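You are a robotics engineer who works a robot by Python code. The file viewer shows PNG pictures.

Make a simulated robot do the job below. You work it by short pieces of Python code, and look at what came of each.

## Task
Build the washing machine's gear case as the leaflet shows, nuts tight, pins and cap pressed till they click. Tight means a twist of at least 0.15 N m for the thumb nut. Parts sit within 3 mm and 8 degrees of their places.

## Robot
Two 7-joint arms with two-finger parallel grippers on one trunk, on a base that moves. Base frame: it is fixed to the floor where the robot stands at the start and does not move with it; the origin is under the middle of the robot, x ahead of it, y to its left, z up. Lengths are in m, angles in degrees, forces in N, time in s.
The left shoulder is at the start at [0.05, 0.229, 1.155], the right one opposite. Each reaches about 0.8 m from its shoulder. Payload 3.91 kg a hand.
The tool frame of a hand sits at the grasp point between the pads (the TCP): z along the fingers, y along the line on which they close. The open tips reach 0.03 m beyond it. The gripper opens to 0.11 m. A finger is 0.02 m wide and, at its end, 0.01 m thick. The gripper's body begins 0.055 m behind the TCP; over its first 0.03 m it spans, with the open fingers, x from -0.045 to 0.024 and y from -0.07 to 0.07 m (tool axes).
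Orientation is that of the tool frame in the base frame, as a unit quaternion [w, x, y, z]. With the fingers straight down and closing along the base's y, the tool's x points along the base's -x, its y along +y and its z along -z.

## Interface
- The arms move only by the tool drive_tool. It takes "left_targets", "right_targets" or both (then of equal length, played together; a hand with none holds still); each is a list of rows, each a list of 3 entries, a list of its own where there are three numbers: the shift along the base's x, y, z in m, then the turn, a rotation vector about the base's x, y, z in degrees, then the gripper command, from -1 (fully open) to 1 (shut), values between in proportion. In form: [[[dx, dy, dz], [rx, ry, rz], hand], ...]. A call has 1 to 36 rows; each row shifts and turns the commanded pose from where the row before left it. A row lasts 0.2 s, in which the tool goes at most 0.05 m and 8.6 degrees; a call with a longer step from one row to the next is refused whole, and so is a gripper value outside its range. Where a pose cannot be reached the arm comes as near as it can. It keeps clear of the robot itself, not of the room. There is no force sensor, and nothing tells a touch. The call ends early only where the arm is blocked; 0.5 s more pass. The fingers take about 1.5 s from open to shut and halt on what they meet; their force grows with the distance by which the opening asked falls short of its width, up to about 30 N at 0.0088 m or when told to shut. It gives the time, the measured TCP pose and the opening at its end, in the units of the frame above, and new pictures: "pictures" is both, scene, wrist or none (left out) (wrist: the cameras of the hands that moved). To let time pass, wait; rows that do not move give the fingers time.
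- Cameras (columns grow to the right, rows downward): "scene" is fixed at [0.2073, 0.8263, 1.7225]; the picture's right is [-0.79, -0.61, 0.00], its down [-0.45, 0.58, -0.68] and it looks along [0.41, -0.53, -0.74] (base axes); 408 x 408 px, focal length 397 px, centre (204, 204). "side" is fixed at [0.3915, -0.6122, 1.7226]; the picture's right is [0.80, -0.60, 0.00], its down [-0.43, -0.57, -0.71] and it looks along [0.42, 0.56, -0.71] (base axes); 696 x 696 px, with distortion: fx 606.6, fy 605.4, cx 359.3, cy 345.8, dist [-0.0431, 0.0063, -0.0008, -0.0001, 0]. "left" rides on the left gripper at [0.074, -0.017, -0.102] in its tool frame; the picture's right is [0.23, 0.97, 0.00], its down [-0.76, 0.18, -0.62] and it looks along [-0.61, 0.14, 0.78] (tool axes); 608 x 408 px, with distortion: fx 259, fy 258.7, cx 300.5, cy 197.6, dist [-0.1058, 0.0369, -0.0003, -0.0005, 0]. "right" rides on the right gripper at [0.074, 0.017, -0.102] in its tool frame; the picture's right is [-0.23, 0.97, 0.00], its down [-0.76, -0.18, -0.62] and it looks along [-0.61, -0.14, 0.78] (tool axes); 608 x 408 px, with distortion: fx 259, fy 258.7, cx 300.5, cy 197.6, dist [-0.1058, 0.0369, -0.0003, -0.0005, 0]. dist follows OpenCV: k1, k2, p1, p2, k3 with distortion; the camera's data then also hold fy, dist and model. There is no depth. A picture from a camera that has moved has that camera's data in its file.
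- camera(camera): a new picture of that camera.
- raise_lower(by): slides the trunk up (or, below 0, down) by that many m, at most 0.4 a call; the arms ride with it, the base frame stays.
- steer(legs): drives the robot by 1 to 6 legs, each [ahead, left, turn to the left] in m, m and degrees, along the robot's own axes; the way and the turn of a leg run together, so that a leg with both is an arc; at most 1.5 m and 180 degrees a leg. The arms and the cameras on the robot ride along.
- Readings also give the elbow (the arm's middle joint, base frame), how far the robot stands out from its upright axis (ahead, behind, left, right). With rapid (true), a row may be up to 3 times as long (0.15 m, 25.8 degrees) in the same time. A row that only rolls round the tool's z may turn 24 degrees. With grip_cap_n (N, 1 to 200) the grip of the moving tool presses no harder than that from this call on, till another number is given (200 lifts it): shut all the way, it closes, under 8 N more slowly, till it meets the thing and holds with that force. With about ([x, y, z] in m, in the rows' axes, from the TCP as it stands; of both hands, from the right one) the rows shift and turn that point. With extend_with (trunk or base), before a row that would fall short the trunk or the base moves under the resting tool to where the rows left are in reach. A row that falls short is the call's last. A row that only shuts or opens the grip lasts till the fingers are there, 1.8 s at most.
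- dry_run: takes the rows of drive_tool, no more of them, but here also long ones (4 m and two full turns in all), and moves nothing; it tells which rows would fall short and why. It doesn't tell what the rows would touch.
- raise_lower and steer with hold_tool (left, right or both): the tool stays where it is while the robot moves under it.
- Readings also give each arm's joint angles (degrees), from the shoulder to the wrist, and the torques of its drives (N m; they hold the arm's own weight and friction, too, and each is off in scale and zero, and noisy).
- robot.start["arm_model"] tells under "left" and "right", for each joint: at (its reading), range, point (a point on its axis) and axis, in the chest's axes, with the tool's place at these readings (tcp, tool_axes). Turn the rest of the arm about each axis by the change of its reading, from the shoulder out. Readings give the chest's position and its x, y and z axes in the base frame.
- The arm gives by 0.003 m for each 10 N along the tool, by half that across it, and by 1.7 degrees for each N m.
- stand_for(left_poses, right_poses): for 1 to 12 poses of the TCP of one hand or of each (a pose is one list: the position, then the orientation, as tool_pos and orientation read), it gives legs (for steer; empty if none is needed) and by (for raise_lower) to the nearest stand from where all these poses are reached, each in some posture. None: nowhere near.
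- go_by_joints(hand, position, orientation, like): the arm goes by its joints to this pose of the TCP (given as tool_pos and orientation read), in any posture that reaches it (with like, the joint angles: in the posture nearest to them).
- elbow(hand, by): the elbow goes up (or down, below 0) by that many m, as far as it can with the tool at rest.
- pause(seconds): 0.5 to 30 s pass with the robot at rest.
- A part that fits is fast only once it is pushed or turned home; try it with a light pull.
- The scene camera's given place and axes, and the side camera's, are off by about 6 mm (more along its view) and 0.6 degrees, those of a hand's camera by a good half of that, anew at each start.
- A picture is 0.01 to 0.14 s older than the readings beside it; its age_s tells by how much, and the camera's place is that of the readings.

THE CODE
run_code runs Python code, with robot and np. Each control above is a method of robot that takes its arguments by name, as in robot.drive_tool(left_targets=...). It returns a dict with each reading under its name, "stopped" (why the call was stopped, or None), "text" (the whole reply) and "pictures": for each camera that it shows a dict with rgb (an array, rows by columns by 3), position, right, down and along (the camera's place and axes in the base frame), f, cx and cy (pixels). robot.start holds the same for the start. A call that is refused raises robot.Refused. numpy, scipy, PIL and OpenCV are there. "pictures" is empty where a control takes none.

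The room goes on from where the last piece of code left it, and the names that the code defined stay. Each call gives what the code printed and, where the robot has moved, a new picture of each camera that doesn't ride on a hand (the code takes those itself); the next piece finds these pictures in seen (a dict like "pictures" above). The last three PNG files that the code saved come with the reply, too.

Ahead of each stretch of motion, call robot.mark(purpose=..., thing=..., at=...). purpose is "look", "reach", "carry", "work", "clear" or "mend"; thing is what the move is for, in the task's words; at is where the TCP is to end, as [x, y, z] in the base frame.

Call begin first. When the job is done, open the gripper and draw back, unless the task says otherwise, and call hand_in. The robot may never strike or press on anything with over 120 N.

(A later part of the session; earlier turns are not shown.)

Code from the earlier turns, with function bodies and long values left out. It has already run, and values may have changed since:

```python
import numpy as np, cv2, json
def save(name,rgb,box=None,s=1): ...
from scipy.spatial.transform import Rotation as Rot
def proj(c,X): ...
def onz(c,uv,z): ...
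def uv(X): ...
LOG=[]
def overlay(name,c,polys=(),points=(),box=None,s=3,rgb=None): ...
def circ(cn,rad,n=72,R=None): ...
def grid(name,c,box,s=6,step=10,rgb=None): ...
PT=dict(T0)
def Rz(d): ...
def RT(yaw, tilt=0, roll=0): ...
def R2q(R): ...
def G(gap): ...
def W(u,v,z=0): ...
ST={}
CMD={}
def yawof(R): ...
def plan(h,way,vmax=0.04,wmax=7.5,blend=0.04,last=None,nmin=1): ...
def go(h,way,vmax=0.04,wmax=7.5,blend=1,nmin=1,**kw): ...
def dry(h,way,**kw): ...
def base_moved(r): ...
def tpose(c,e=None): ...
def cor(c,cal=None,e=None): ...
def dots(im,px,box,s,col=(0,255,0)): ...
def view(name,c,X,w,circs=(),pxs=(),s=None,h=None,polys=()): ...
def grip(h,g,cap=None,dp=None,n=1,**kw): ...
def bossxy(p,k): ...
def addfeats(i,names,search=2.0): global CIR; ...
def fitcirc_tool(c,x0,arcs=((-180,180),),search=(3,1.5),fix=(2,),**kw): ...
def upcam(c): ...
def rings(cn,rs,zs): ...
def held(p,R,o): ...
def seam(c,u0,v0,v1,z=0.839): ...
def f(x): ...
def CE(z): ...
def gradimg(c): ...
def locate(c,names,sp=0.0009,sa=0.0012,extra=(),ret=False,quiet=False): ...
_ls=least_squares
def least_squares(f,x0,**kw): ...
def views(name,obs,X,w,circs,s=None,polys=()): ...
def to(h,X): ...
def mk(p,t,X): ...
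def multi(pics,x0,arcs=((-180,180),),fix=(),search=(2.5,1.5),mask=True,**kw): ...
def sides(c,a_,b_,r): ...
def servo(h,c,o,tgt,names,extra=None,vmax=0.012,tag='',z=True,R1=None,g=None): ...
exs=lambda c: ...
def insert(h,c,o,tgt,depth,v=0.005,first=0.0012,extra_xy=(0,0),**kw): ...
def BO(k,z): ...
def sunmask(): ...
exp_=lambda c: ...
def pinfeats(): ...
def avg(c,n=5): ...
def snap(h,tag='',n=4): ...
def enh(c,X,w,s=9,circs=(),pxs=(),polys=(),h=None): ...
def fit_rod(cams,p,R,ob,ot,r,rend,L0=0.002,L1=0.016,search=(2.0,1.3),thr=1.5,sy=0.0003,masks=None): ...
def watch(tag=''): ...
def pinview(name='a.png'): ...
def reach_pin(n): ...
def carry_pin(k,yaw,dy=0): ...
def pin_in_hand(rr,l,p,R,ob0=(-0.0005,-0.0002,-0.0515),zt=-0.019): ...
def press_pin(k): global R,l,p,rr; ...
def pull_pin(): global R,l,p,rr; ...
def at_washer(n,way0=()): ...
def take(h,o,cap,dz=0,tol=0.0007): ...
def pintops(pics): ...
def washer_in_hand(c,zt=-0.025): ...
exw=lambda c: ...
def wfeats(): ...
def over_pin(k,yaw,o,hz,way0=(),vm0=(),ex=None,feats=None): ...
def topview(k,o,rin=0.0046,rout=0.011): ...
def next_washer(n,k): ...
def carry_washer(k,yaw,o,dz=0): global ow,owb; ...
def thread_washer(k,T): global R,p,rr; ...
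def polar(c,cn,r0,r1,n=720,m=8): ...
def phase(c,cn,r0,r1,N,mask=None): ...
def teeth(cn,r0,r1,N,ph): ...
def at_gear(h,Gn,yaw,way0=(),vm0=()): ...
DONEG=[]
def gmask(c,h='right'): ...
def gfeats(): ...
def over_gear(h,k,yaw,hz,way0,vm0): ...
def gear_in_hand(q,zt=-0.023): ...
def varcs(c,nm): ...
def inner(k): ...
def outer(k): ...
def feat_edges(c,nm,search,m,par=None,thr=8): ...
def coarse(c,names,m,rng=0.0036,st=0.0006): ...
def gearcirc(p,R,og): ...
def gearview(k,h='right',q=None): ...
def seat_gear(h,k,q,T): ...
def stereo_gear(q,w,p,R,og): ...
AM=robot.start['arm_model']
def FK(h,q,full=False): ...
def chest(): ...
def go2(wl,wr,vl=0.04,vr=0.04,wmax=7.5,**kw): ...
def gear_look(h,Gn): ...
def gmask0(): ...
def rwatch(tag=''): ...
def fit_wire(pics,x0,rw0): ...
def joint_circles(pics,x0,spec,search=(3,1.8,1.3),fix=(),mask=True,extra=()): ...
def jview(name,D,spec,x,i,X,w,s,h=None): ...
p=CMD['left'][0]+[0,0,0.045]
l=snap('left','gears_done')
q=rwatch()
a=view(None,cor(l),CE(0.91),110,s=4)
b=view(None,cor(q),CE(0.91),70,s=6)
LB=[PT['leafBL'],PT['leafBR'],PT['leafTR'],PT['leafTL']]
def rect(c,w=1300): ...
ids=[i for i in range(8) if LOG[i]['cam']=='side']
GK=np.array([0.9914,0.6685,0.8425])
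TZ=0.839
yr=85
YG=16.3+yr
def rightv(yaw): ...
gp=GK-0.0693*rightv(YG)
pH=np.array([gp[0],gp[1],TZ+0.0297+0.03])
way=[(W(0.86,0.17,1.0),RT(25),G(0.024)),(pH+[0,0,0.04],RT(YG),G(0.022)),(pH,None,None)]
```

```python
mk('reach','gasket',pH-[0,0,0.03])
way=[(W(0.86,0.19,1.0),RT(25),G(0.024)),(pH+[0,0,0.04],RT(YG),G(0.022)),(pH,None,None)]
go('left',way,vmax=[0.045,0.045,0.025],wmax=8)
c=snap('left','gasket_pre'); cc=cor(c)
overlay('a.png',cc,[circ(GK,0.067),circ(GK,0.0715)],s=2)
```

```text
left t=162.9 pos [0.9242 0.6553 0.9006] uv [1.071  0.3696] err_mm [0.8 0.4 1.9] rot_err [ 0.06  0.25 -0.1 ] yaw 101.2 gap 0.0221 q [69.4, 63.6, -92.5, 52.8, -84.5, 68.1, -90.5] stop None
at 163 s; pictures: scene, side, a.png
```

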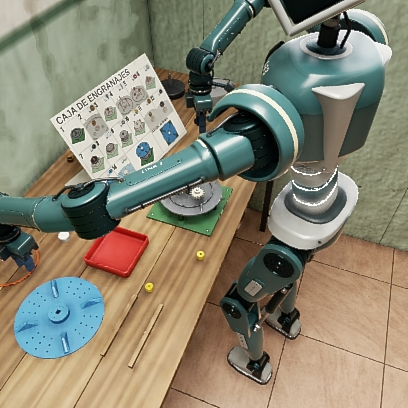

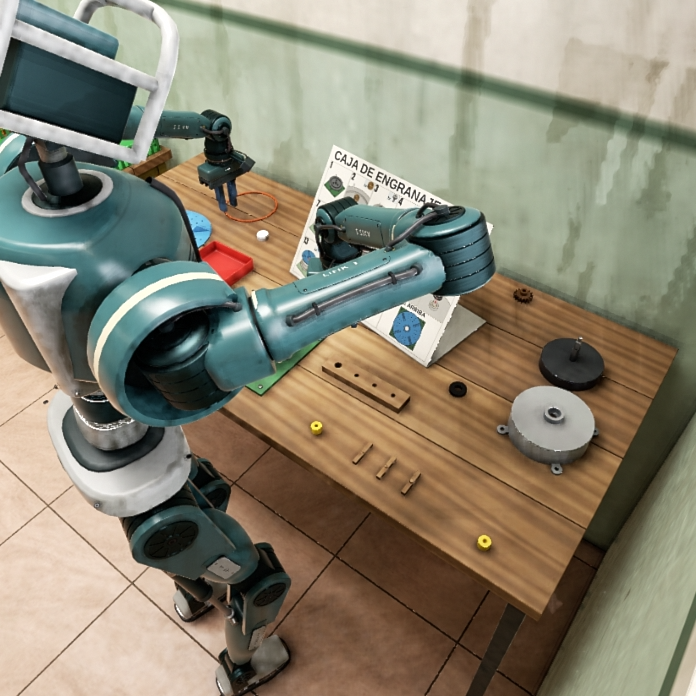

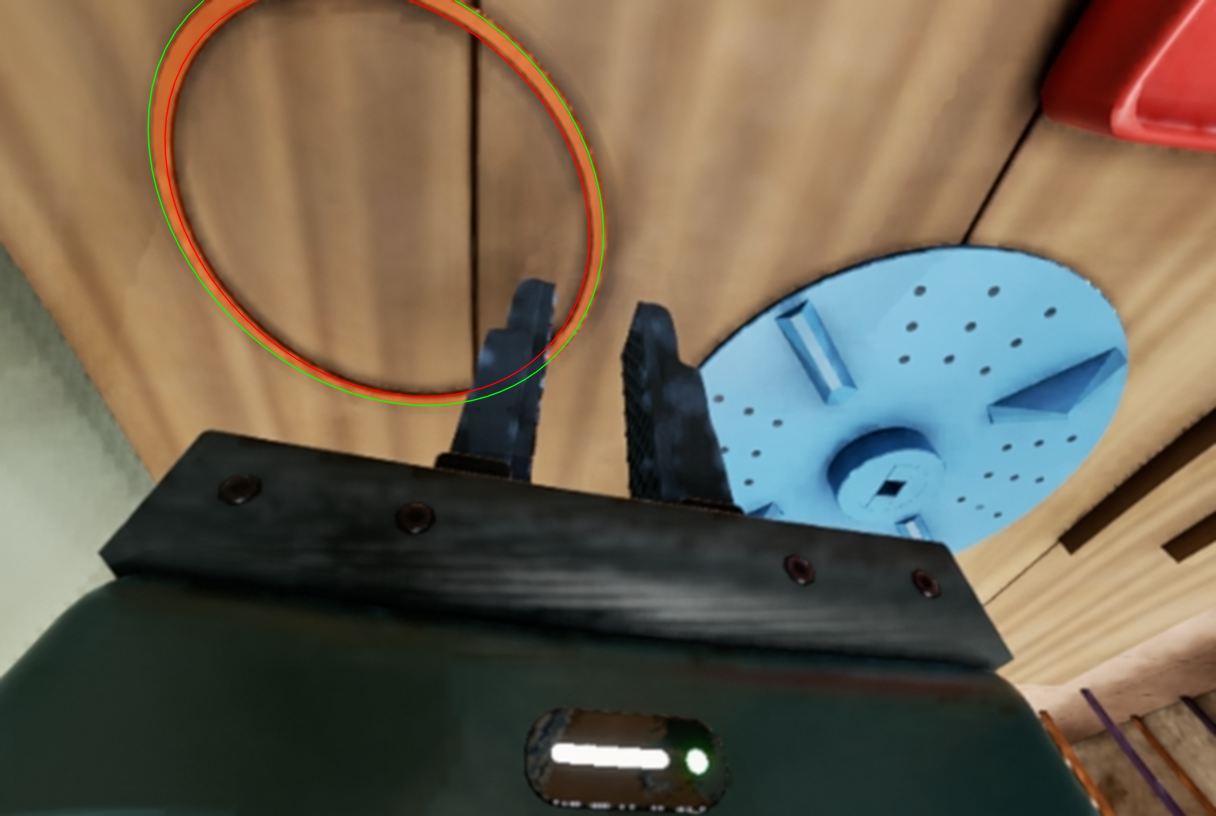

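```python
ch=dict(chan=[1,-1,-0.3],thr=4)
def near(d,h,r): a_=np.degrees(np.arccos(min(r/d,0.99))); return [(-a_+8,a_-8)] if a_>15 else []
def far(d,h,r): a_=np.degrees(np.arccos(min(r/d,0.99))); return [(a_+8,352-a_)]
# x: cx cy zb zt ri ro
GS=[(lambda x:([x[0],x[1],x[3]],x[5]),far,dict(ch,pol=1)),(lambda x:([x[0],x[1],x[2]],x[5]),near,dict(ch,pol=1)),
    (lambda x:([x[0],x[1],x[2]],x[4]),far,dict(ch,pol=-1)),(lambda x:([x[0],x[1],x[3]],x[4]),near,dict(ch,pol=-1))]
for sgn in(1,-1):
    S_=[(f,a_,dict(k,pol=k['pol']*sgn)) for f,a_,k in GS]
    x,e,D=joint_circles([c['i']],[GK[0],GK[1],0.839,0.842,0.067,0.0715],S_,fix=(2,))
    print(sgn,x.round(5),e,[len(d[2]) for d in D])
    if sgn==1 or e<best[1]: best=(x,e,D,S_)
x,e,D,GS=best
box=(60,0,330,220); im=overlay(None,cc,[],box=box,s=5)
save('b.png',im)
for d in D: dots(im,d[2],box,5,(255,255,255))
save('a.png',im)
```

```text
1 [0.991  0.6692 0.839  0.8404 0.0672 0.0726] 0.05143146500829 [222, 55, 204, 68]
-1 [0.9927 0.6721 0.839  0.8399 0.067  0.074 ] 0.06097493323831463 [10]
at 163 s; pictures: b.png, a.png
```

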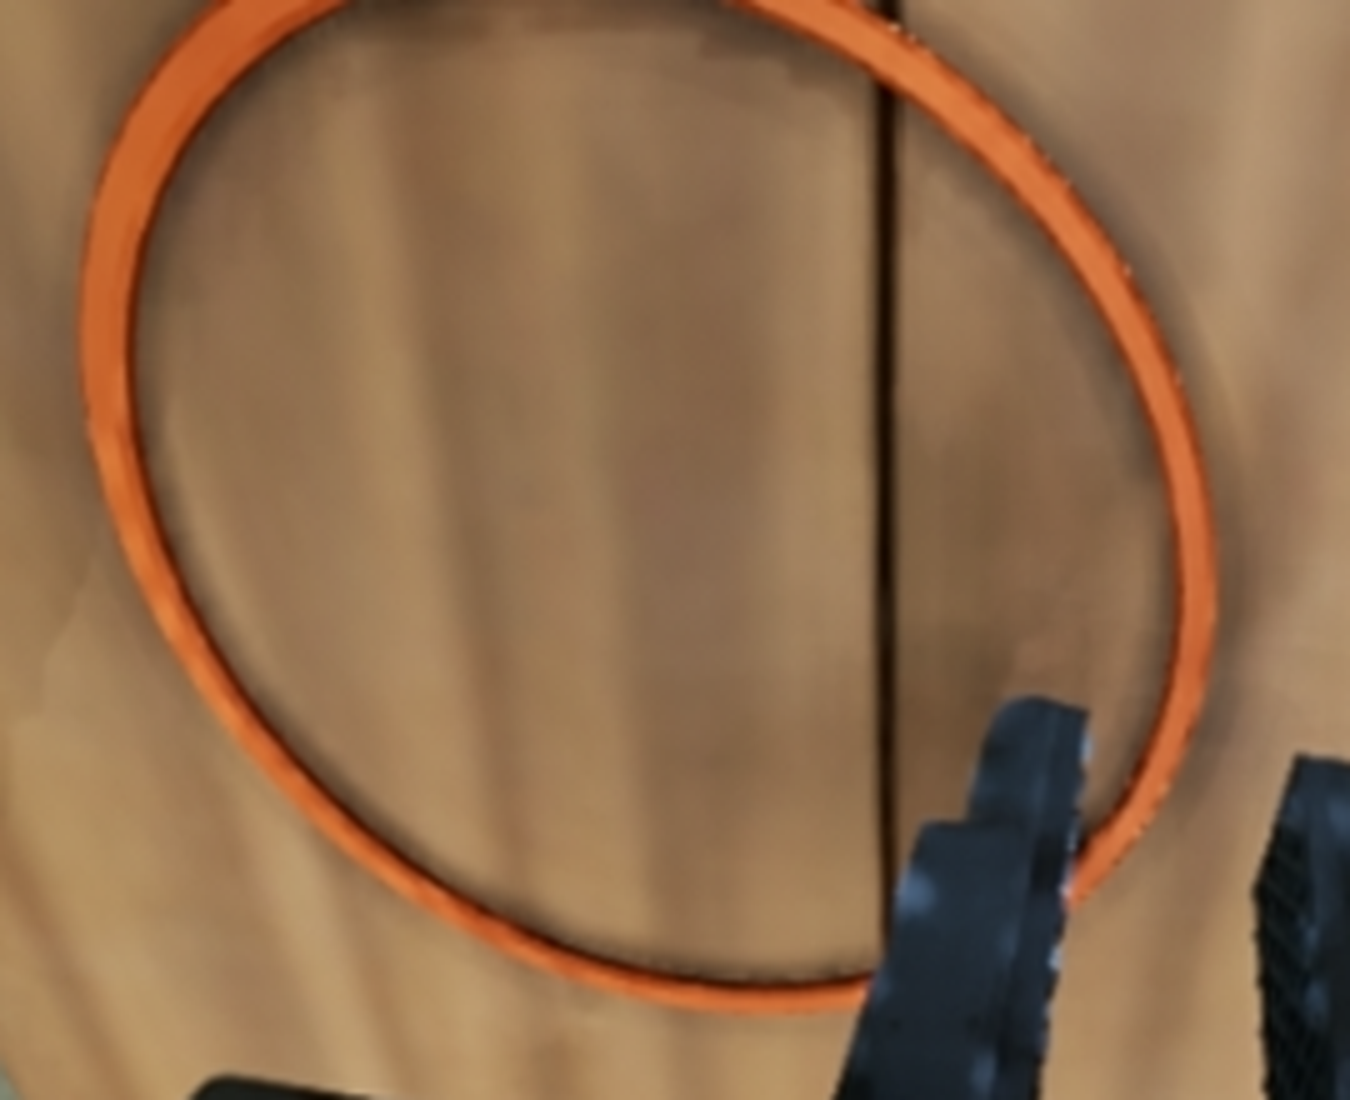

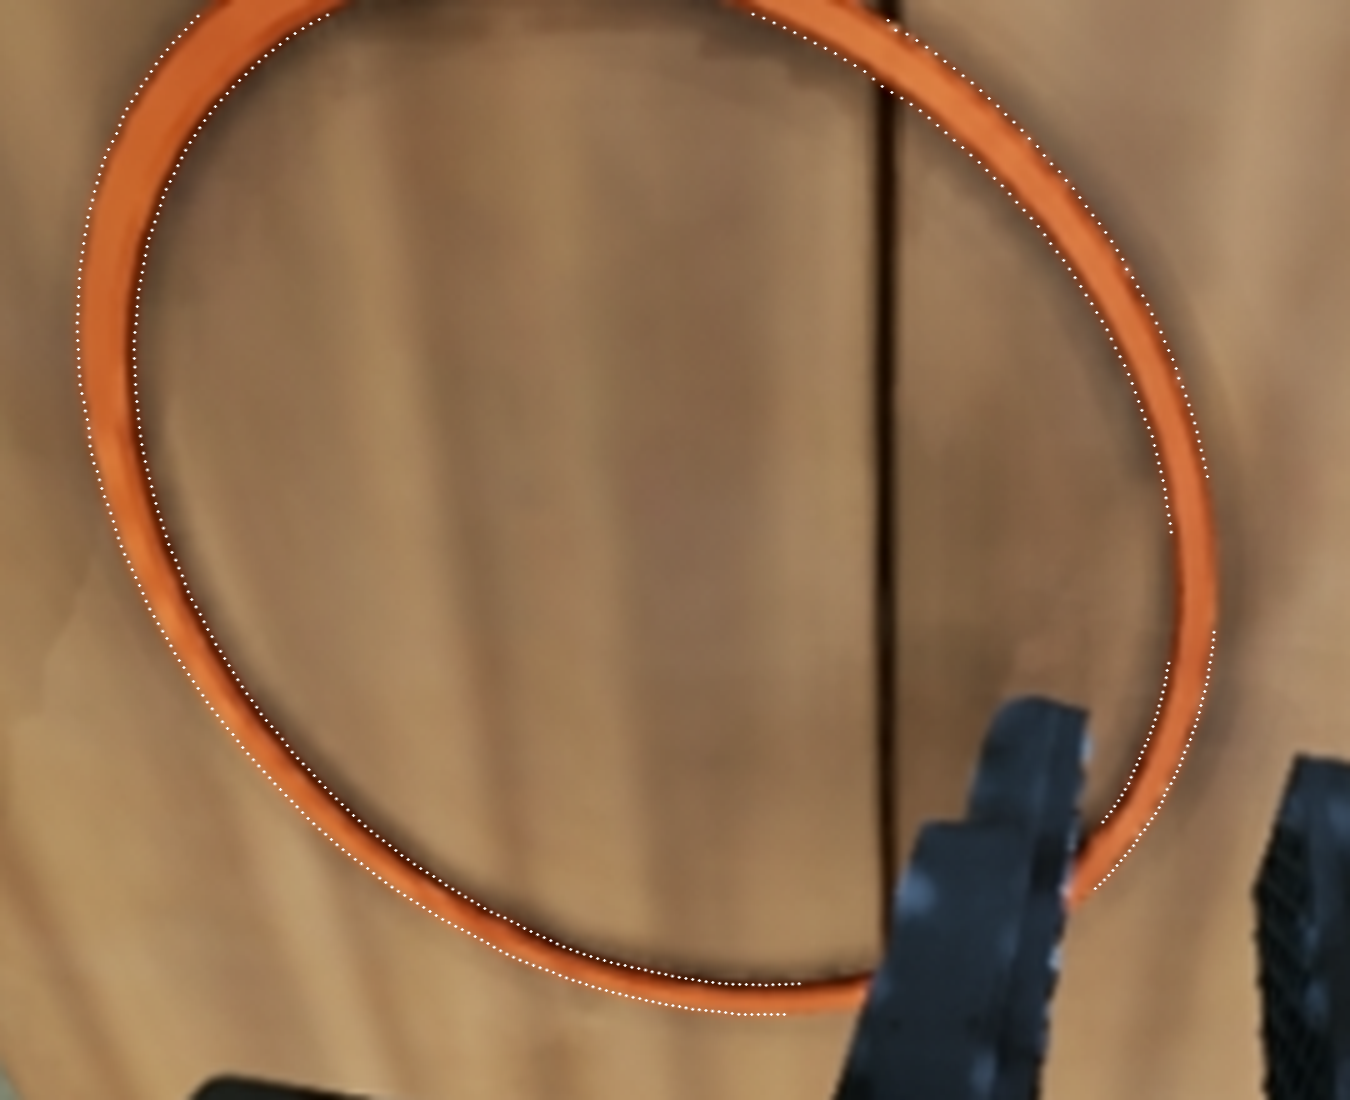

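```python
gx=x.copy(); p,R=tpose(c); tq0=np.array(ST['left_joint torques'])
gc=np.array([gx[0],gx[1],0]); gp=gc-0.0696*rightv(YG)
d=np.array([gp[0]-p[0],gp[1]-p[1],0]); print(d, p)
z1=TZ+0.0297-0.0008-0.0014
go('left',[(np.r_[(CMD['left'][0]+d)[:2],z1+0.006],None,G(0.018)),(np.r_[(CMD['left'][0]+d)[:2],z1],None,G(0.016))],vmax=[0.015,0.004])
print(tq0,ST['left_joint torques'])
c0=c; c=snap('left','gasket_at'); cc=cor(c)
x,e,D=joint_circles([c['i']],gx,GS,fix=(2,)); print(x.round(5),e,[len(d[2]) for d in D])
k=(gx[4]+gx[5])/(x[4]+x[5]); hc=cc['position'][2]-0.8397
print('camera height by size',hc*k,' moved down',(cor(c0)['position'][2]-0.8397)-hc*k,'commanded',c0['cp'][2]-c['cp'][2])
overlay('a.png',cc,[],box=(200,60,420,220),s=6)
```

```text
[-0.001   0.0006  0.    ] [0.9238 0.655  0.9005]
left t=164.2 pos [0.9242 0.6552 0.8702] uv [1.0709 0.3695] err_mm [ 1.8 -0.3  3.7] rot_err [ 0.    0.   -0.02] yaw 101.3 gap 0.0168 q [65.4, 60.4, -92.0, 47.6, -82.8, 64.6, -93.0] stop None
[11.22  4.12  4.99 -1.25 -0.09  0.    0.09] [9.17, 4.08, 3.97, -0.74, 0.04, -0.49, 0.15]
[0.9909 0.6695 0.839  0.8408 0.0673 0.0724] 0.05360075494350315 [174, 66, 168, 79]
camera height by size 0.13260622412235518  moved down 0.029996337346309743 commanded 0.032200000000000006
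at 164 s; pictures: scene, side, a.png
```

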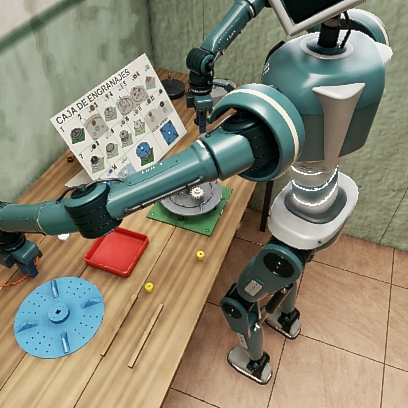

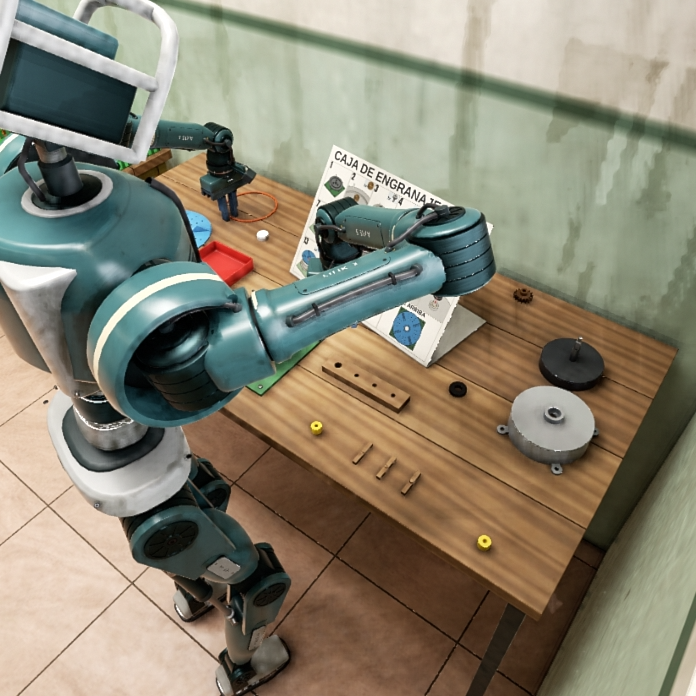

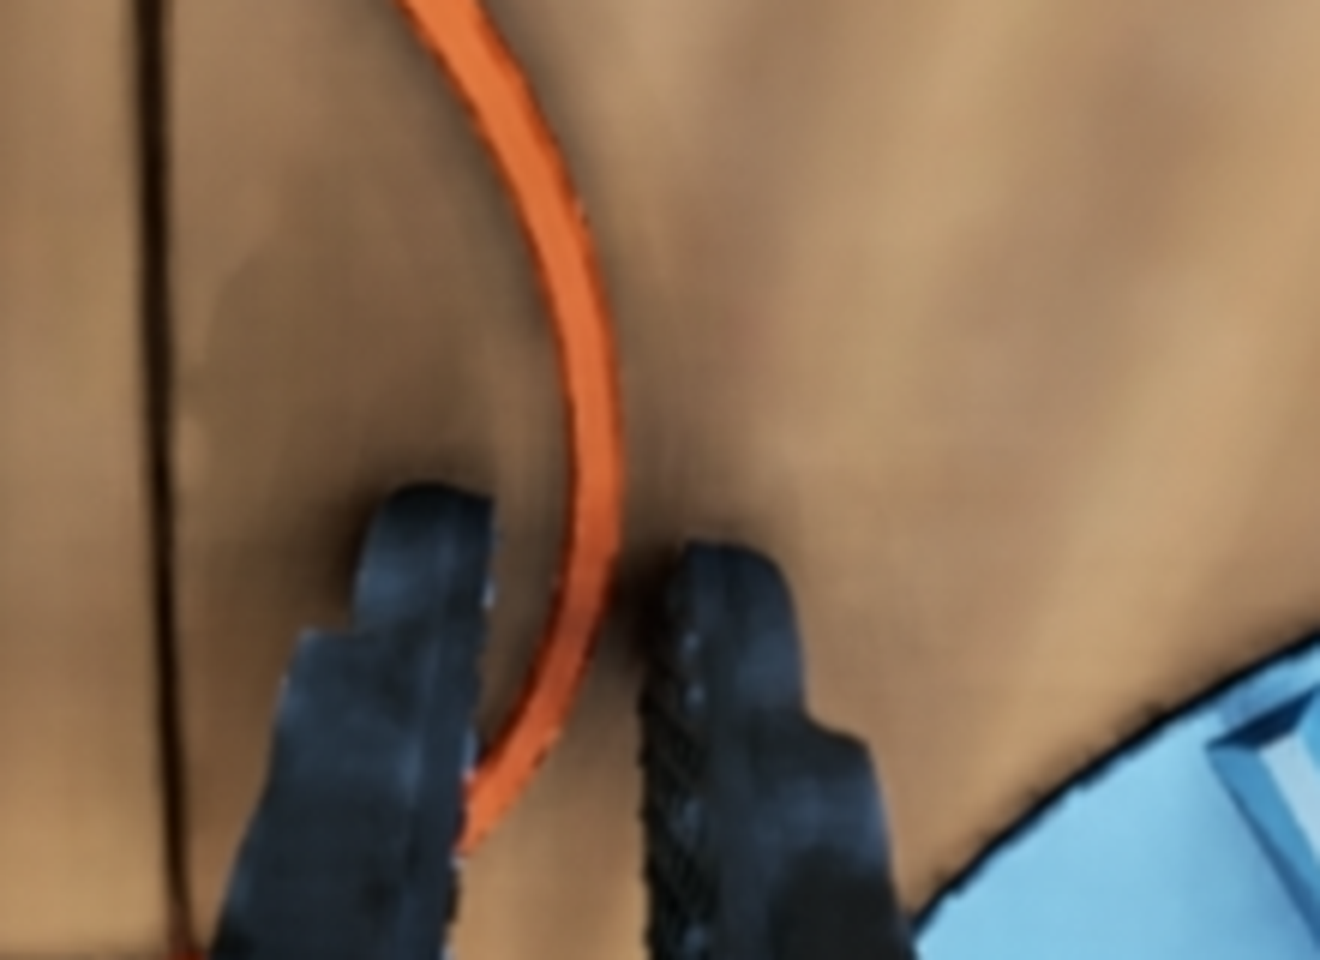

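```python
grip('left',1,cap=25)
c1=snap('left','gasket_grip'); cc=cor(c1)
x,e,D=joint_circles([c1['i']],x,GS,fix=(2,)); print(x.round(5),e,[len(d[2]) for d in D]); gx1=x.copy()
print(ST['left_joint torques'])
overlay('a.png',cc,[],box=(40,0,420,260),s=3.5)
```

```text
left t=165.2 pos [0.9241 0.6552 0.8702] uv [1.0708 0.3695] err_mm [ 1.7 -0.3  3.7] rot_err [0.   0.   0.06] yaw 101.4 gap 0.0048 q [65.5, 60.5, -92.0, 47.8, -82.8, 64.6, -92.8] stop None
[0.9911 0.6706 0.839  0.841  0.0676 0.0727] 0.061227572111006524 [133, 68, 147, 81]
[10.01, 3.92, 3.96, -1.34, -0.03, -0.36, 0.1]
at 165 s; pictures: scene, side, a.png
```

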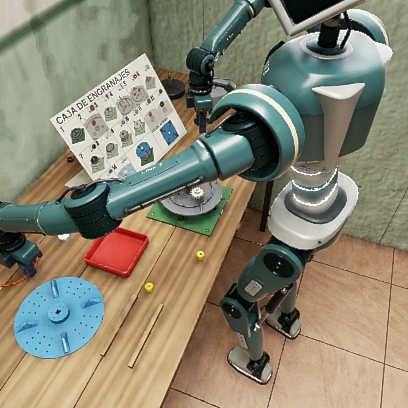

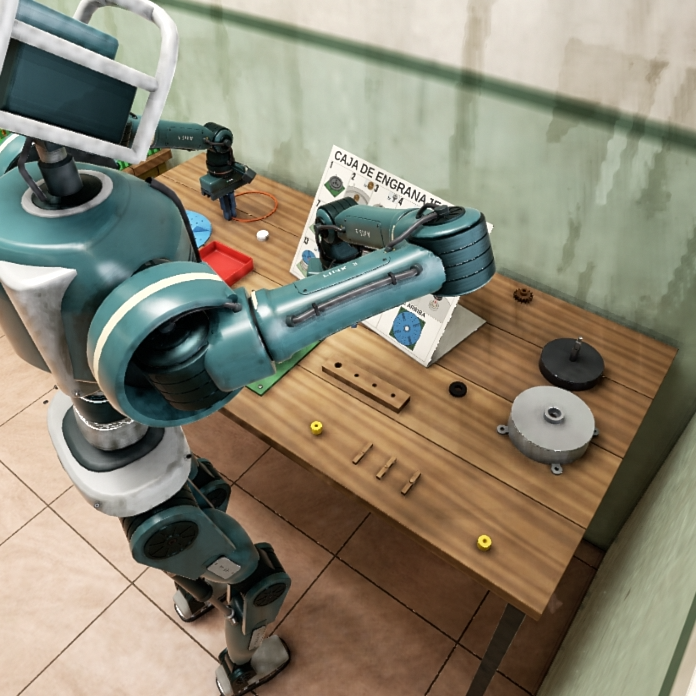

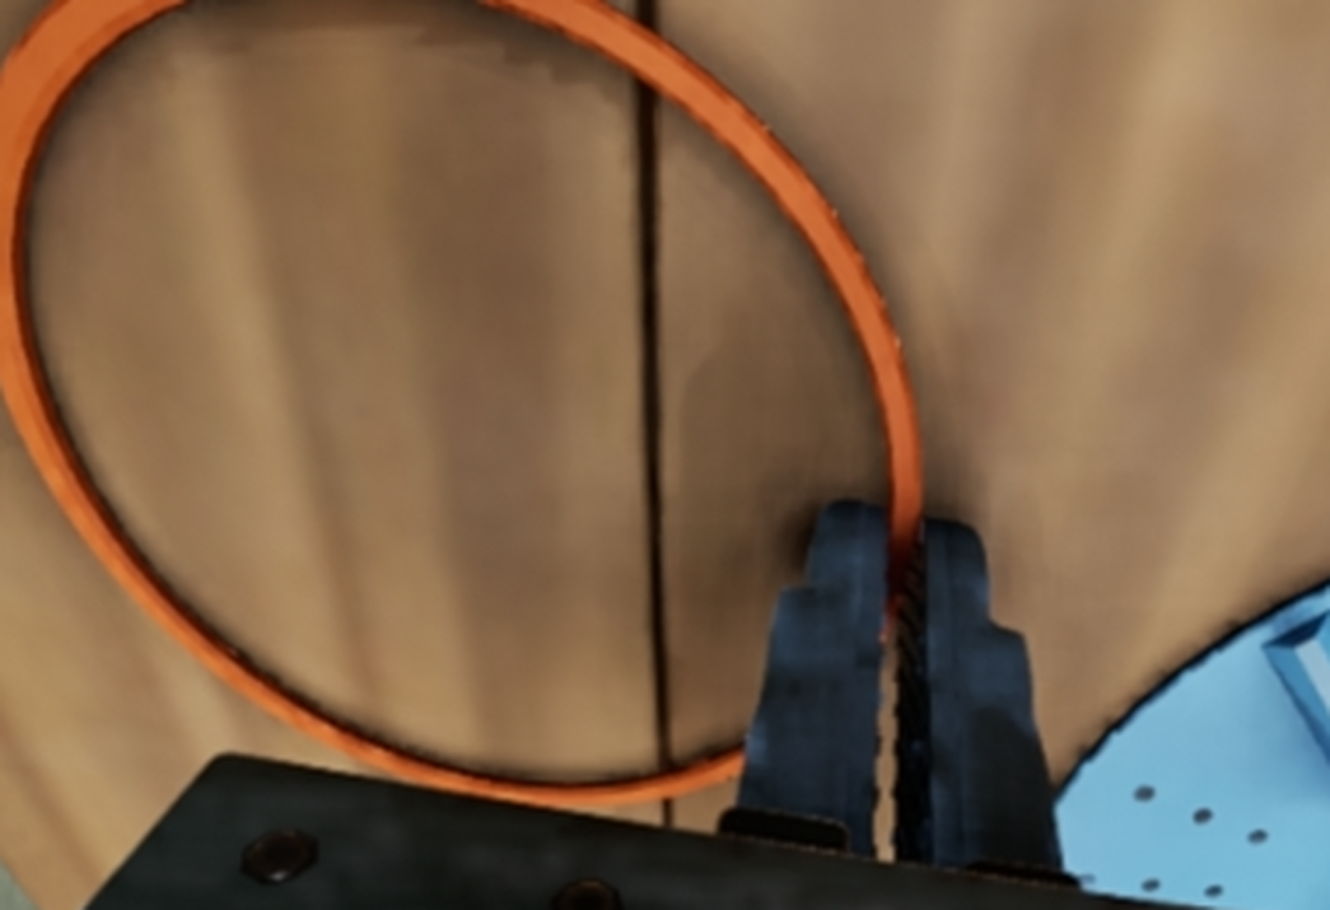

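```python
def P7(p,R): return [float(x) for x in p]+[float(x) for x in R2q(R)]
RP=[P7([1.2043,-0.2174,0.93],RT(20)),P7(CE(0.99),RT(60)),P7(CE(1.05),RT(60)),P7([1.05,-0.294,0.915],RT(20)),P7([0.721,-0.044,0.875],RT(0)),P7([0.803,-0.38,0.875],RT(-30)),P7([0.988,-0.126,0.872],RT(20))]
LP=[P7(W(0.778,0.06,0.96),RT(16)),P7([0.603,0.348,0.875],RT(60)),P7([0.645,0.503,0.875],RT(60)),P7([0.788,0.2815,0.94],RT(61)),P7([0.677,0.249,0.94],RT(-29))]
for rp,lp in((RP,LP),(RP[:4],LP[:1]),(RP[:4]+RP[5:],LP)):
    try:
        r=robot.stand_for(left_poses=lp,right_poses=rp); print(r['text'])
    except Exception as e: print('ERR',e)
```

```text
legs: None
by: None
legs: [[0.0, -0.225, 0.0], [0.0, 0.0, 60.0]]
by: -0.1
legs: None
by: None
at 165 s; pictures: scene, side
```

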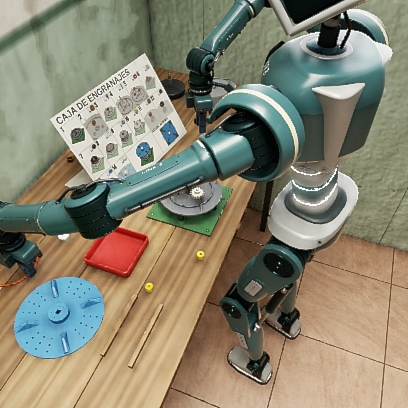

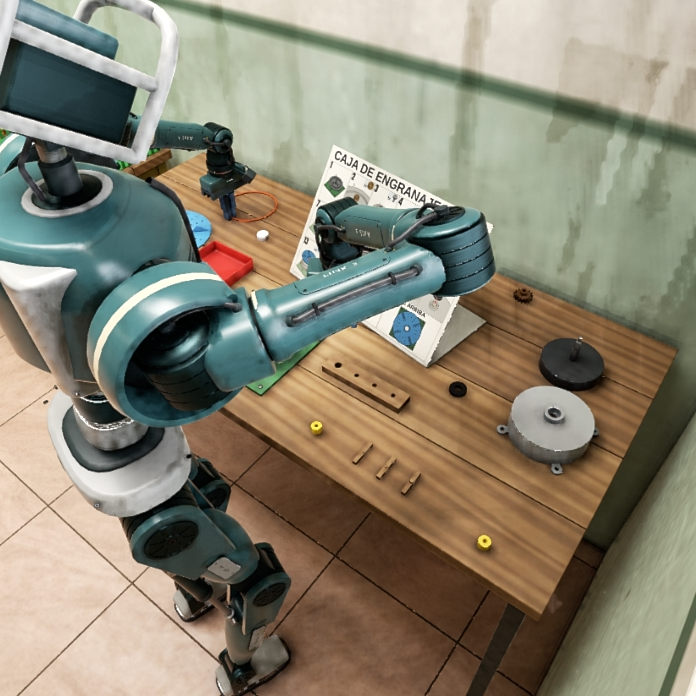

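```python
for h in('left','right'): print(h,AM[h]['range'])
def ik(h,p,R,axis,head,cz=1.2565,q0=None,w=0.0006):
    Rb=Rz(head); o=np.array([axis[0],axis[1],cz])+Rb@np.array([-0.003,0,0]); pl=Rb.T@(np.array(p)-o); Rl=Rb.T@R
    lo,hi=np.array(AM[h]['range'],float).T; q0=np.array(ST[h+'_joint angles'] if q0 is None else q0,float)
    def f(q):
        a_,b_=FK(h,q); return np.r_[(a_-pl)*100,Rot.from_matrix(b_@Rl.T).as_rotvec()*10,(q-q0)*w*np.array([1,1,1,0.2,1,1,0.05])]
    s=least_squares(f,np.clip(q0,lo+1,hi-1),bounds=(lo,hi)); pts_,_=FK(h,s.x,True)
    return s.x.round(0),round(float(np.linalg.norm(s.fun[:6])),3),(pts_[3]@Rb.T+o).round(2)
print(FK('left',ST['left_joint angles'])[0]+chest()[0],ST['left_tool_pos'])
for ax,hd in((W(0.45,-0.25),32),(W(0.45,-0.22),35),(W(0.44,-0.28),40)):
    print('stand',ax.round(3),hd)
    for n,h,p,R in [('ring','right',[1.2043,-0.2174,0.93],RT(10)),('ringhi','right',[1.2043,-0.2174,1.0],RT(10)),('case','right',CE(0.99),RT(60)),('casehi','right',CE(1.05),RT(60)),('cover','right',[1.05,-0.294,0.915],RT(20)),('nutA','right',[0.721,-0.044,0.875],RT(0)),('nutB','right',[0.803,-0.38,0.875],RT(-30)),('gask','left',W(0.778,0.04,0.96),RT(16,0,16)),('nutC','left',[0.603,0.348,0.875],RT(60)),('nutD','left',[0.645,0.503,0.875],RT(60))]:
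        print('  ',n,*ik(h,p,R,ax,hd))
```

```text
left [[-66.0, 170.0], [-23.0, 147.0], [-147.0, 147.0], [2.0, 144.0], [-164.0, 164.0], [-115.0, 115.0], [-172.0, 172.0]]
right [[-66.0, 170.0], [-23.0, 147.0], [-147.0, 147.0], [2.0, 144.0], [-164.0, 164.0], [-115.0, 115.0], [-172.0, 172.0]]
[0.9245 0.6554 0.8697] [0.9241, 0.6552, 0.8702]
stand [ 0.502 -0.114  0.   ] 32
Traceback (most recent call last):
  File "code110", line 13, in <module>
    print('  ',n,*ik(h,p,R,ax,hd))
                  ~~^^^^^^^^^^^^^
  File "code110", line 7, in ik
    s=least_squares(f,np.clip(q0,lo+1,hi-1),bounds=(lo,hi)); pts_,_=FK(h,s.x,True)
  File "code35", line 5, in least_squares
    s=_ls(lambda y:f(y-off),x0+off,**kw); s.x=s.x-off; return s
ValueError: Initial guess is outside of provided bounds
at 165 s; pictures: none, as the robot has not moved
```

```python
def ik(h,p,R,axis,head,cz=1.2565,q0=None,w=0.0006):
    Rb=Rz(head); o=np.array([axis[0],axis[1],cz])+Rb@np.array([-0.003,0,0]); pl=Rb.T@(np.array(p)-o); Rl=Rb.T@R
    lo,hi=np.array(AM[h]['range'],float).T; q0=np.array(ST[h+'_joint angles'] if q0 is None else q0,float)
    def f(q):
        a_,b_=FK(h,q); return np.r_[(a_-pl)*100,Rot.from_matrix(b_@Rl.T).as_rotvec()*10,(q-q0)*w*np.array([1,1,1,0.2,1,1,0.05])]
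    s=_ls(f,np.clip(q0,lo+1,hi-1),bounds=(lo,hi),max_nfev=60); pts_,_=FK(h,s.x,True)
    return s.x.round(0),round(float(np.linalg.norm(s.fun[:6])),3),(pts_[3]@Rb.T+o).round(2)
for ax,hd in((W(0.45,-0.25),32),(W(0.44,-0.28),40)):
    print('stand',ax.round(3),hd)
    for n,h,p,R in [('ring','right',[1.2043,-0.2174,0.93],RT(10)),('ringhi','right',[1.2043,-0.2174,1.0],RT(10)),('case','right',CE(0.99),RT(60)),('casehi','right',CE(1.05),RT(60)),('cover','right',[1.05,-0.294,0.915],RT(20)),('nutA','right',[0.721,-0.044,0.875],RT(0)),('nutB','right',[0.803,-0.38,0.875],RT(-30)),('gask','left',W(0.778,0.04,0.96),RT(16,0,16)),('nutC','left',[0.603,0.348,0.875],RT(60)),('nutD','left',[0.645,0.503,0.875],RT(60))]:
        print('  ',n,*ik(h,p,R,ax,hd))
```

```text
stand [ 0.502 -0.114  0.   ] 32
   ring [  88.   49. -118.   54.  -73.   66. -156.] 0.0 [ 0.96 -0.36  1.24]
   ringhi [  97.   52. -119.   60.  -74.   73. -154.] 0.0 [ 0.96 -0.37  1.27]
   case [  91.  -12. -106.   76.  -84.   74. -121.] 0.001 [ 0.87 -0.05  1.26]
   casehi [ 101.  -12. -105.   78.  -75.   75. -122.] 0.0 [ 0.87 -0.06  1.31]
   cover [  98.   79. -128.  102.  -95.   60. -144.] 0.0 [ 0.89 -0.5   1.25]
   nutA [  86.   12. -131.  126. -121.   61.  -24.] 0.0 [ 0.95 -0.16  1.22]
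   nutB [  72.  112. -134.  138. -139.   49.  -75.] 0.0 [ 0.73 -0.59  1.27]
   gask [  82.   41. -103.  115. -111.   90. -119.] 0.0 [0.53 0.39 1.22]
   nutC [  63.   74.  -98.  116. -113.   63. -104.] 0.0 [0.34 0.4  1.21]
   nutD [  68.   65.  -95.   79.  -95.   64. -136.] 0.0 [0.39 0.41 1.2 ]
stand [ 0.501 -0.145  0.   ] 40
   ring [  91.   59. -121.   62.  -74.   63. -151.] 0.0 [ 0.98 -0.37  1.25]
   ringhi [ 101.   62. -121.   67.  -76.   72. -148.] 0.0 [ 0.98 -0.39  1.28]
   case [  95.   -8. -110.   74.  -79.   71. -120.] 0.0 [ 0.88 -0.05  1.27]
   casehi [ 101.   -7. -107.   76.  -75.   76. -120.] 0.0 [ 0.88 -0.05  1.31]
   cover [  95.   89. -124.  107.  -99.   62. -140.] 0.0 [ 0.9  -0.51  1.25]
   nutA [  86.   14. -131.  126. -120.   60.  -19.] 0.0 [ 0.96 -0.14  1.22]
   nutB [  70.  115. -138.  141. -148.   47.  -64.] 0.0 [ 0.78 -0.58  1.28]
   gask [  83.   33. -103.  105. -110.   88. -129.] 0.0 [0.5  0.35 1.22]
   nutC [  67.   63.  -97.  104. -108.   66. -114.] 0.0 [0.33 0.36 1.19]
   nutD [  71.   49.  -95.   61.  -92.   67. -147.] 0.0 [0.41 0.36 1.18]
at 165 s; pictures: none, as the robot has not moved
```

```python
pw=W(1.02,0.34,1.0)
mk('carry','gasket',pw)
go('left',[(CMD['left'][0]+[0,0,0.035],None,None),(pw,RT(65),None)],vmax=[0.015,0.03],wmax=6)
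c2=snap('left','gasket_up')
save('a.png',np.vstack([c1['rgb'][:300,:450],c2['rgb'][:300,:450]]),s=2)
```

```text
left t=167.5 pos [0.8853 0.6125 1.0004] uv [1.0216 0.3394] err_mm [ 1.7 -0.1  0.4] rot_err [ 0.22 -0.13  0.09] yaw 65.1 gap 0.0047 q [78.2, 79.1, -87.9, 82.6, -91.3, 80.2, -111.3] stop None
at 168 s; pictures: scene, side, a.png
```

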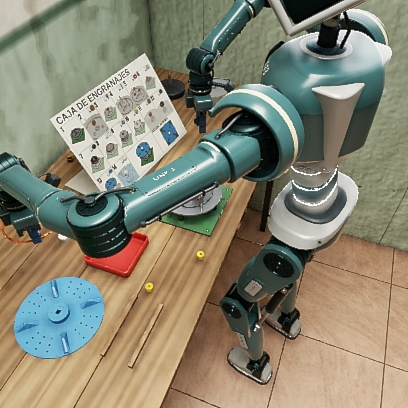

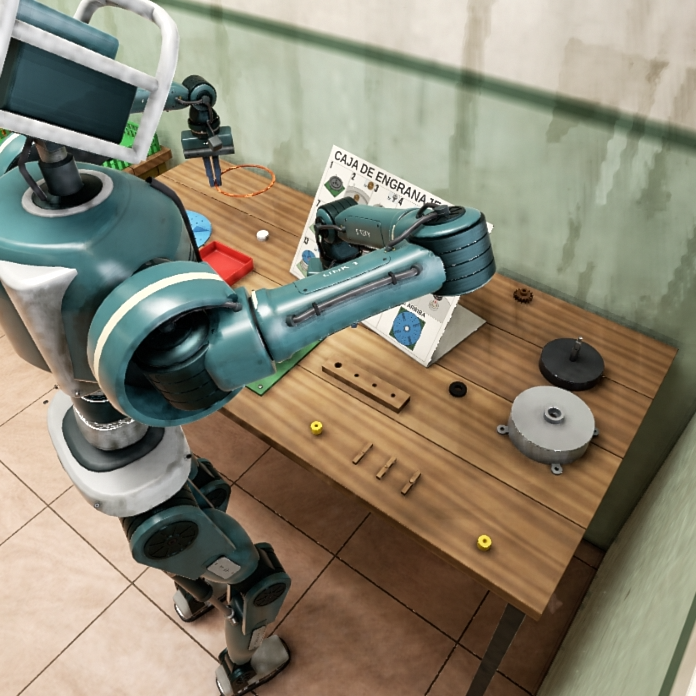

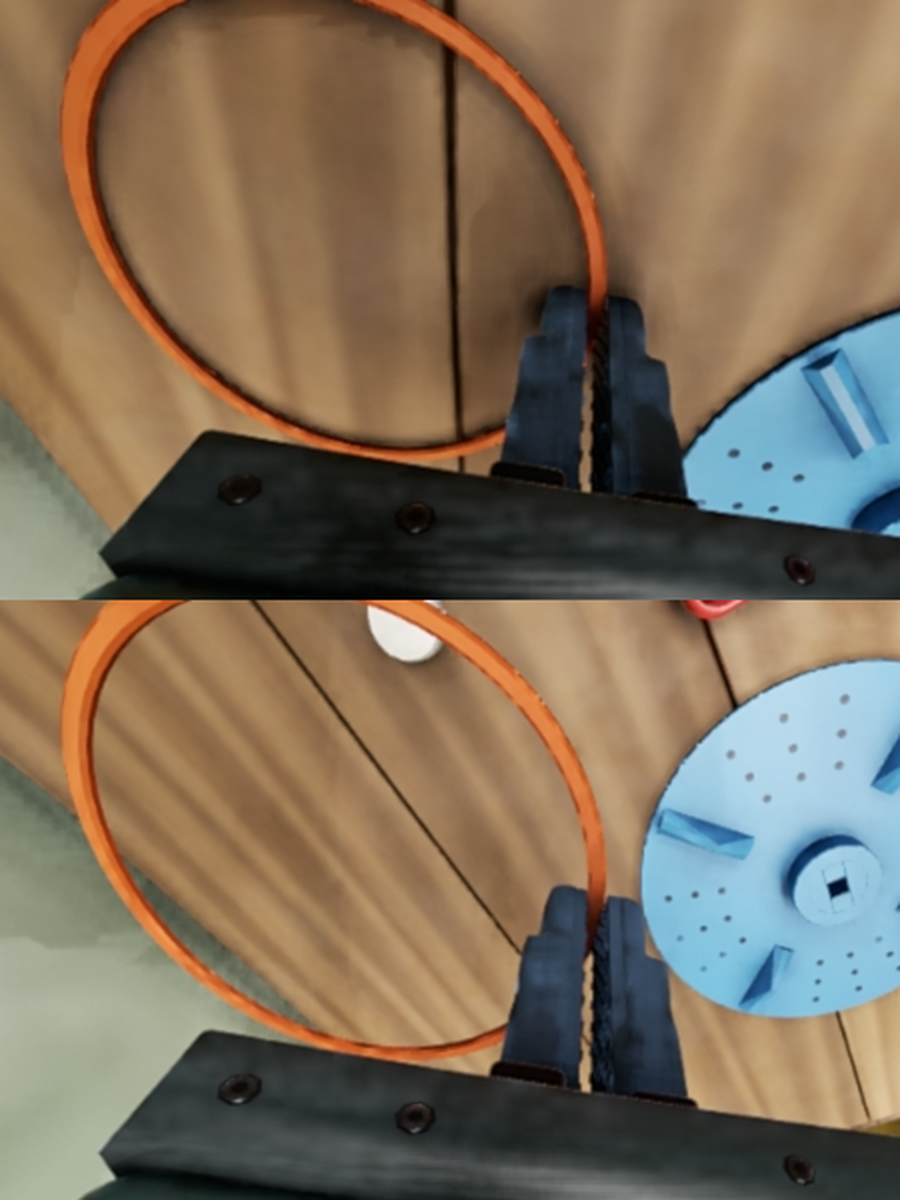

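```python
def legto(ax,head):
    x0,y0,h0=ST['robot x, y, heading']; th=np.radians(head-h0); d=Rz(-h0)[:2,:2]@(np.array(ax[:2])-[x0,y0])
    k=1 if abs(th)<1e-6 else (th/2)/np.sin(th/2); a_=k*Rz(-np.degrees(th)/2)[:2,:2]@d
    return [float(a_[0]),float(a_[1]),float(head-h0)]
leg=legto(W(0.45,-0.25),32); print(leg)
mk('reach','ring gear',[1.2043,-0.2174,0.93])
r=robot.steer(legs=[leg]); base_moved(r); print(r['text'][:1500]); print(uv(np.r_[ST['robot x, y, heading'][:2],0]))
```

```text
[-0.017546176842765045, -0.20161423098235848, 31.9]
time_s: 170.2
left_tool_pos: [0.5799, 0.5599, 1.002]
left_orientation: [-0.002, 0.745, -0.667, 0.0]
left_finger_gap: 0.0047
left_joint angles: [78.2, 79.1, -87.9, 82.5, -91.1, 80.2, -111.8]
left_joint torques: [9.43, 2.75, 6.96, -0.27, -0.1, 0.04, 0.11]
left_elbow: [0.3258, 0.4022, 1.2418]
right_tool_pos: [0.8461, 0.048, 1.0026]
right_orientation: [0.0, -0.655, 0.756, 0.002]
right_finger_gap: 0.0289
right_joint angles: [102.7, 19.5, -115.8, 109.4, -85.1, 65.8, -144.0]
right_joint torques: [13.09, 0.35, 5.95, -0.45, -0.04, -0.04, 0.03]
right_elbow: [0.9578, -0.2027, 1.3137]
trunk travel left (down, up): [-0.477, 0.026]
robot x, y, heading: [0.5007, -0.113, 31.6]
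stands out: [0.484, 0.295, 0.586, 0.38]
chest position: [0.4984, -0.1151, 1.2572]
chest axes: [[0.8513, 0.5247, 0.0003], [-0.5247, 0.8513, 0.0002], [-0.0001, -0.0003, 1.0]]
[ 0.4489 -0.249   0.    ]
at 170 s; pictures: scene, side
```

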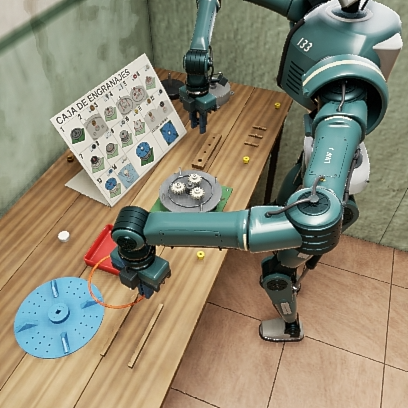

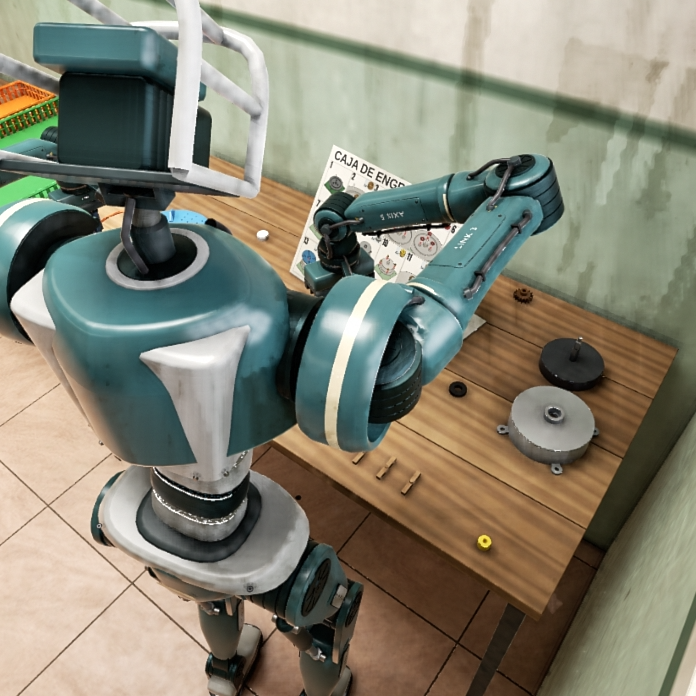

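```python
s_=snap('side','standC'); sc=cor(s_)
im=grid('a.png',sc,(480,400,696,696),s=4,step=20)
grid('b.png',sc,(490,320,620,485),s=7,step=10)
for px in[(603,545),(556,690)]: print(uv(onz(sc,px,0)))
```

```text
[ 1.3175 -0.7787  0.    ]
[ 0.8596 -0.8336  0.    ]
at 170 s; pictures: a.png, b.png
```

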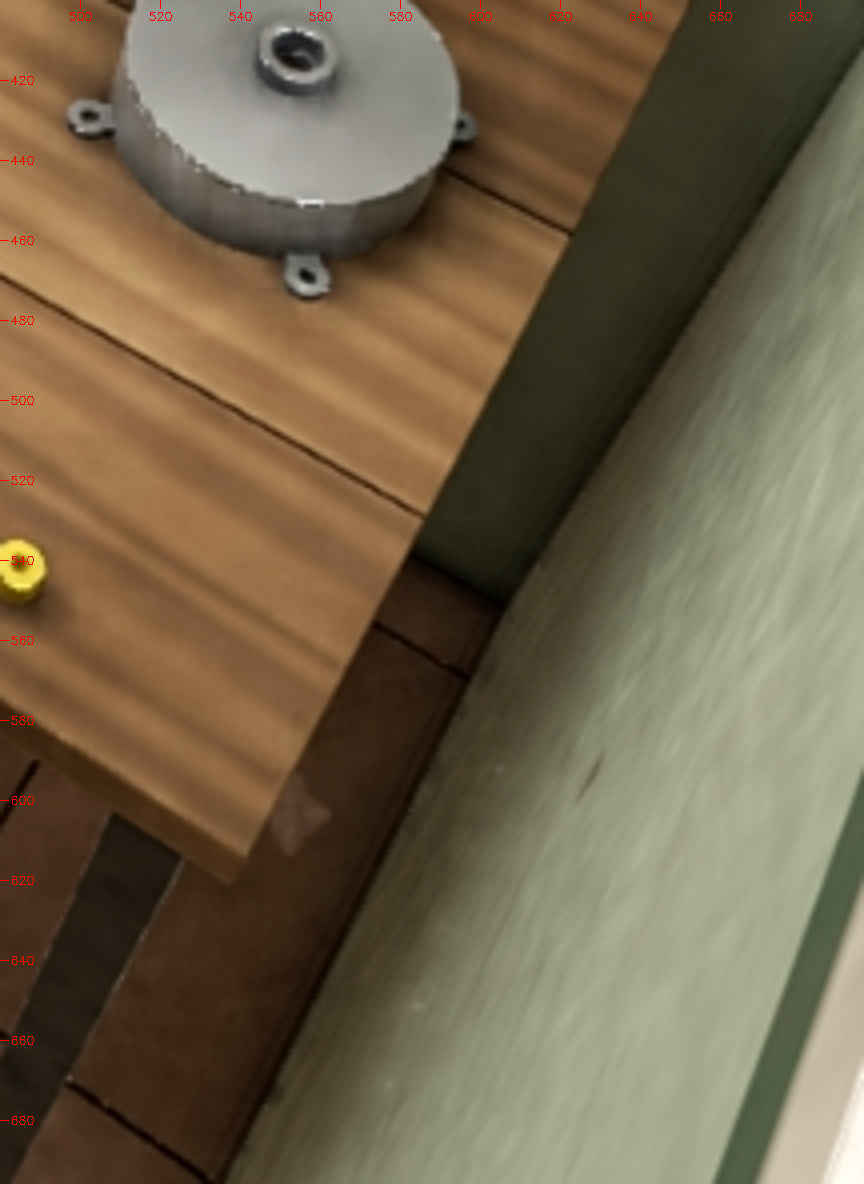

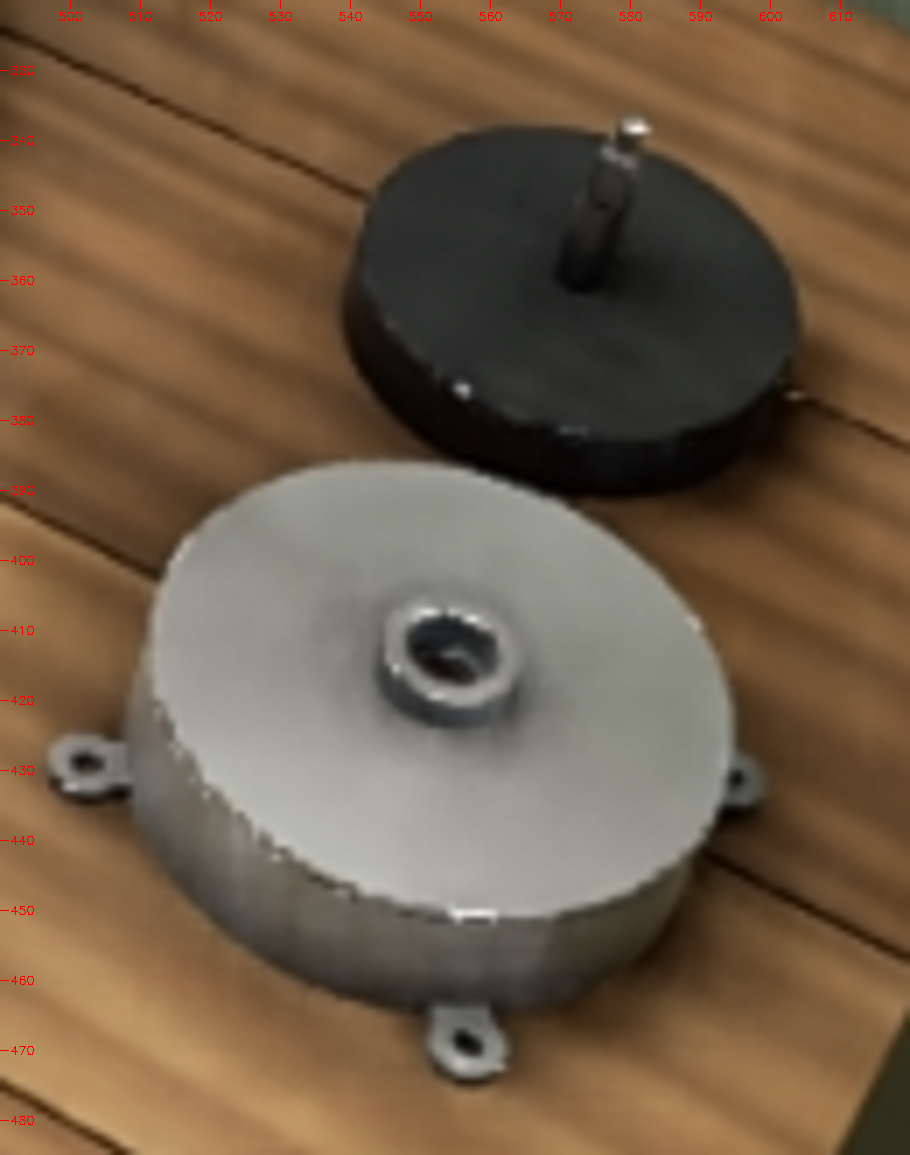

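```python
for px in[(606,552),(597,570),(534,695)]: print('wall',uv(onz(sc,px,0)))
LUG=[onz(sc,px,0.844) for px in[(502.3,429),(556.8,468.8),(595.6,431)]]; print(LUG)
cm=(LUG[0]+LUG[2])/2; print(cm,[ (round(np.linalg.norm(l_-cm),4),round(np.degrees(np.arctan2(*(l_-cm)[1::-1])),1)) for l_ in LUG])
AX=ST['robot x, y, heading']; q=None
def path_ik(h,way,n=3):
    rows,e=plan(h,way); p,R=CMD[h][0].copy(),CMD[h][1].copy(); q=np.array(ST[h+'_joint angles']); AX=ST['robot x, y, heading']
    for k,rw in enumerate(rows):
        p=p+rw[0]; R=Rot.from_rotvec(rw[1],degrees=True).as_matrix()@R
        q,e_,el=ik(h,p,R,AX[:2],AX[2],cz=ST['chest position'][2],q0=q)
        if k%n==n-1 or k==len(rows)-1: print(k,uv(p).round(3),round(yawof(R)),q,e_,'elbow uv',uv(el).round(2))
RG=np.array([1.2043,-0.2174,0.0])
way=[([0.93,-0.12,1.02],RT(55),G(0.035)),([1.14,-0.215,1.02],RT(15),None),(RG+[0,0,0.98],RT(10),None)]
path_ik('right',way,2); dry('right',way)
```

```text
wall [ 1.3011 -0.7946  0.    ]
wall [ 1.2313 -0.7942  0.    ]
wall [ 0.8153 -0.7928 -0.    ]
[array([ 0.9864, -0.2424,  0.844 ]), array([ 0.999 , -0.3575,  0.844 ]), array([ 1.1163, -0.3472,  0.844 ])]
[ 1.0514 -0.2948  0.844 ] [(np.float64(0.0835), np.float64(141.1)), (np.float64(0.0816), np.float64(-129.9)), (np.float64(0.0835), np.float64(-38.9))]
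1 [ 0.834 -0.24   1.007] 75 [ 105.   29. -118.  116.  -87.   66. -140.] 0.0 elbow uv [ 0.85 -0.51  1.32]
3 [ 0.848 -0.317  1.014] 64 [ 108.   44. -122.  122.  -89.   67. -138.] 0.0 elbow uv [ 0.83 -0.6   1.32]
5 [ 0.874 -0.388  1.02 ] 52 [ 111.   58. -125.  122.  -89.   70. -139.] 0.0 elbow uv [ 0.79 -0.66  1.31]
7 [ 0.934 -0.44   1.02 ] 38 [ 111.   62. -125.  110.  -86.   71. -142.] 0.0 elbow uv [ 0.77 -0.67  1.3 ]
9 [ 0.994 -0.492  1.02 ] 24 [ 110.   62. -125.   95.  -82.   72. -144.] 0.0 elbow uv [ 0.77 -0.67  1.3 ]
11 [ 1.055 -0.533  1.006] 13 [ 104.   57. -124.   74.  -76.   71. -149.] 0.0 elbow uv [ 0.8  -0.65  1.29]
13 [ 1.095 -0.547  0.98 ] 10 [  96.   50. -122.   57.  -71.   69. -155.] 0.0 elbow uv [ 0.82 -0.61  1.27]
14 rows: every row is in reach
at 170 s; pictures: scene, side
```

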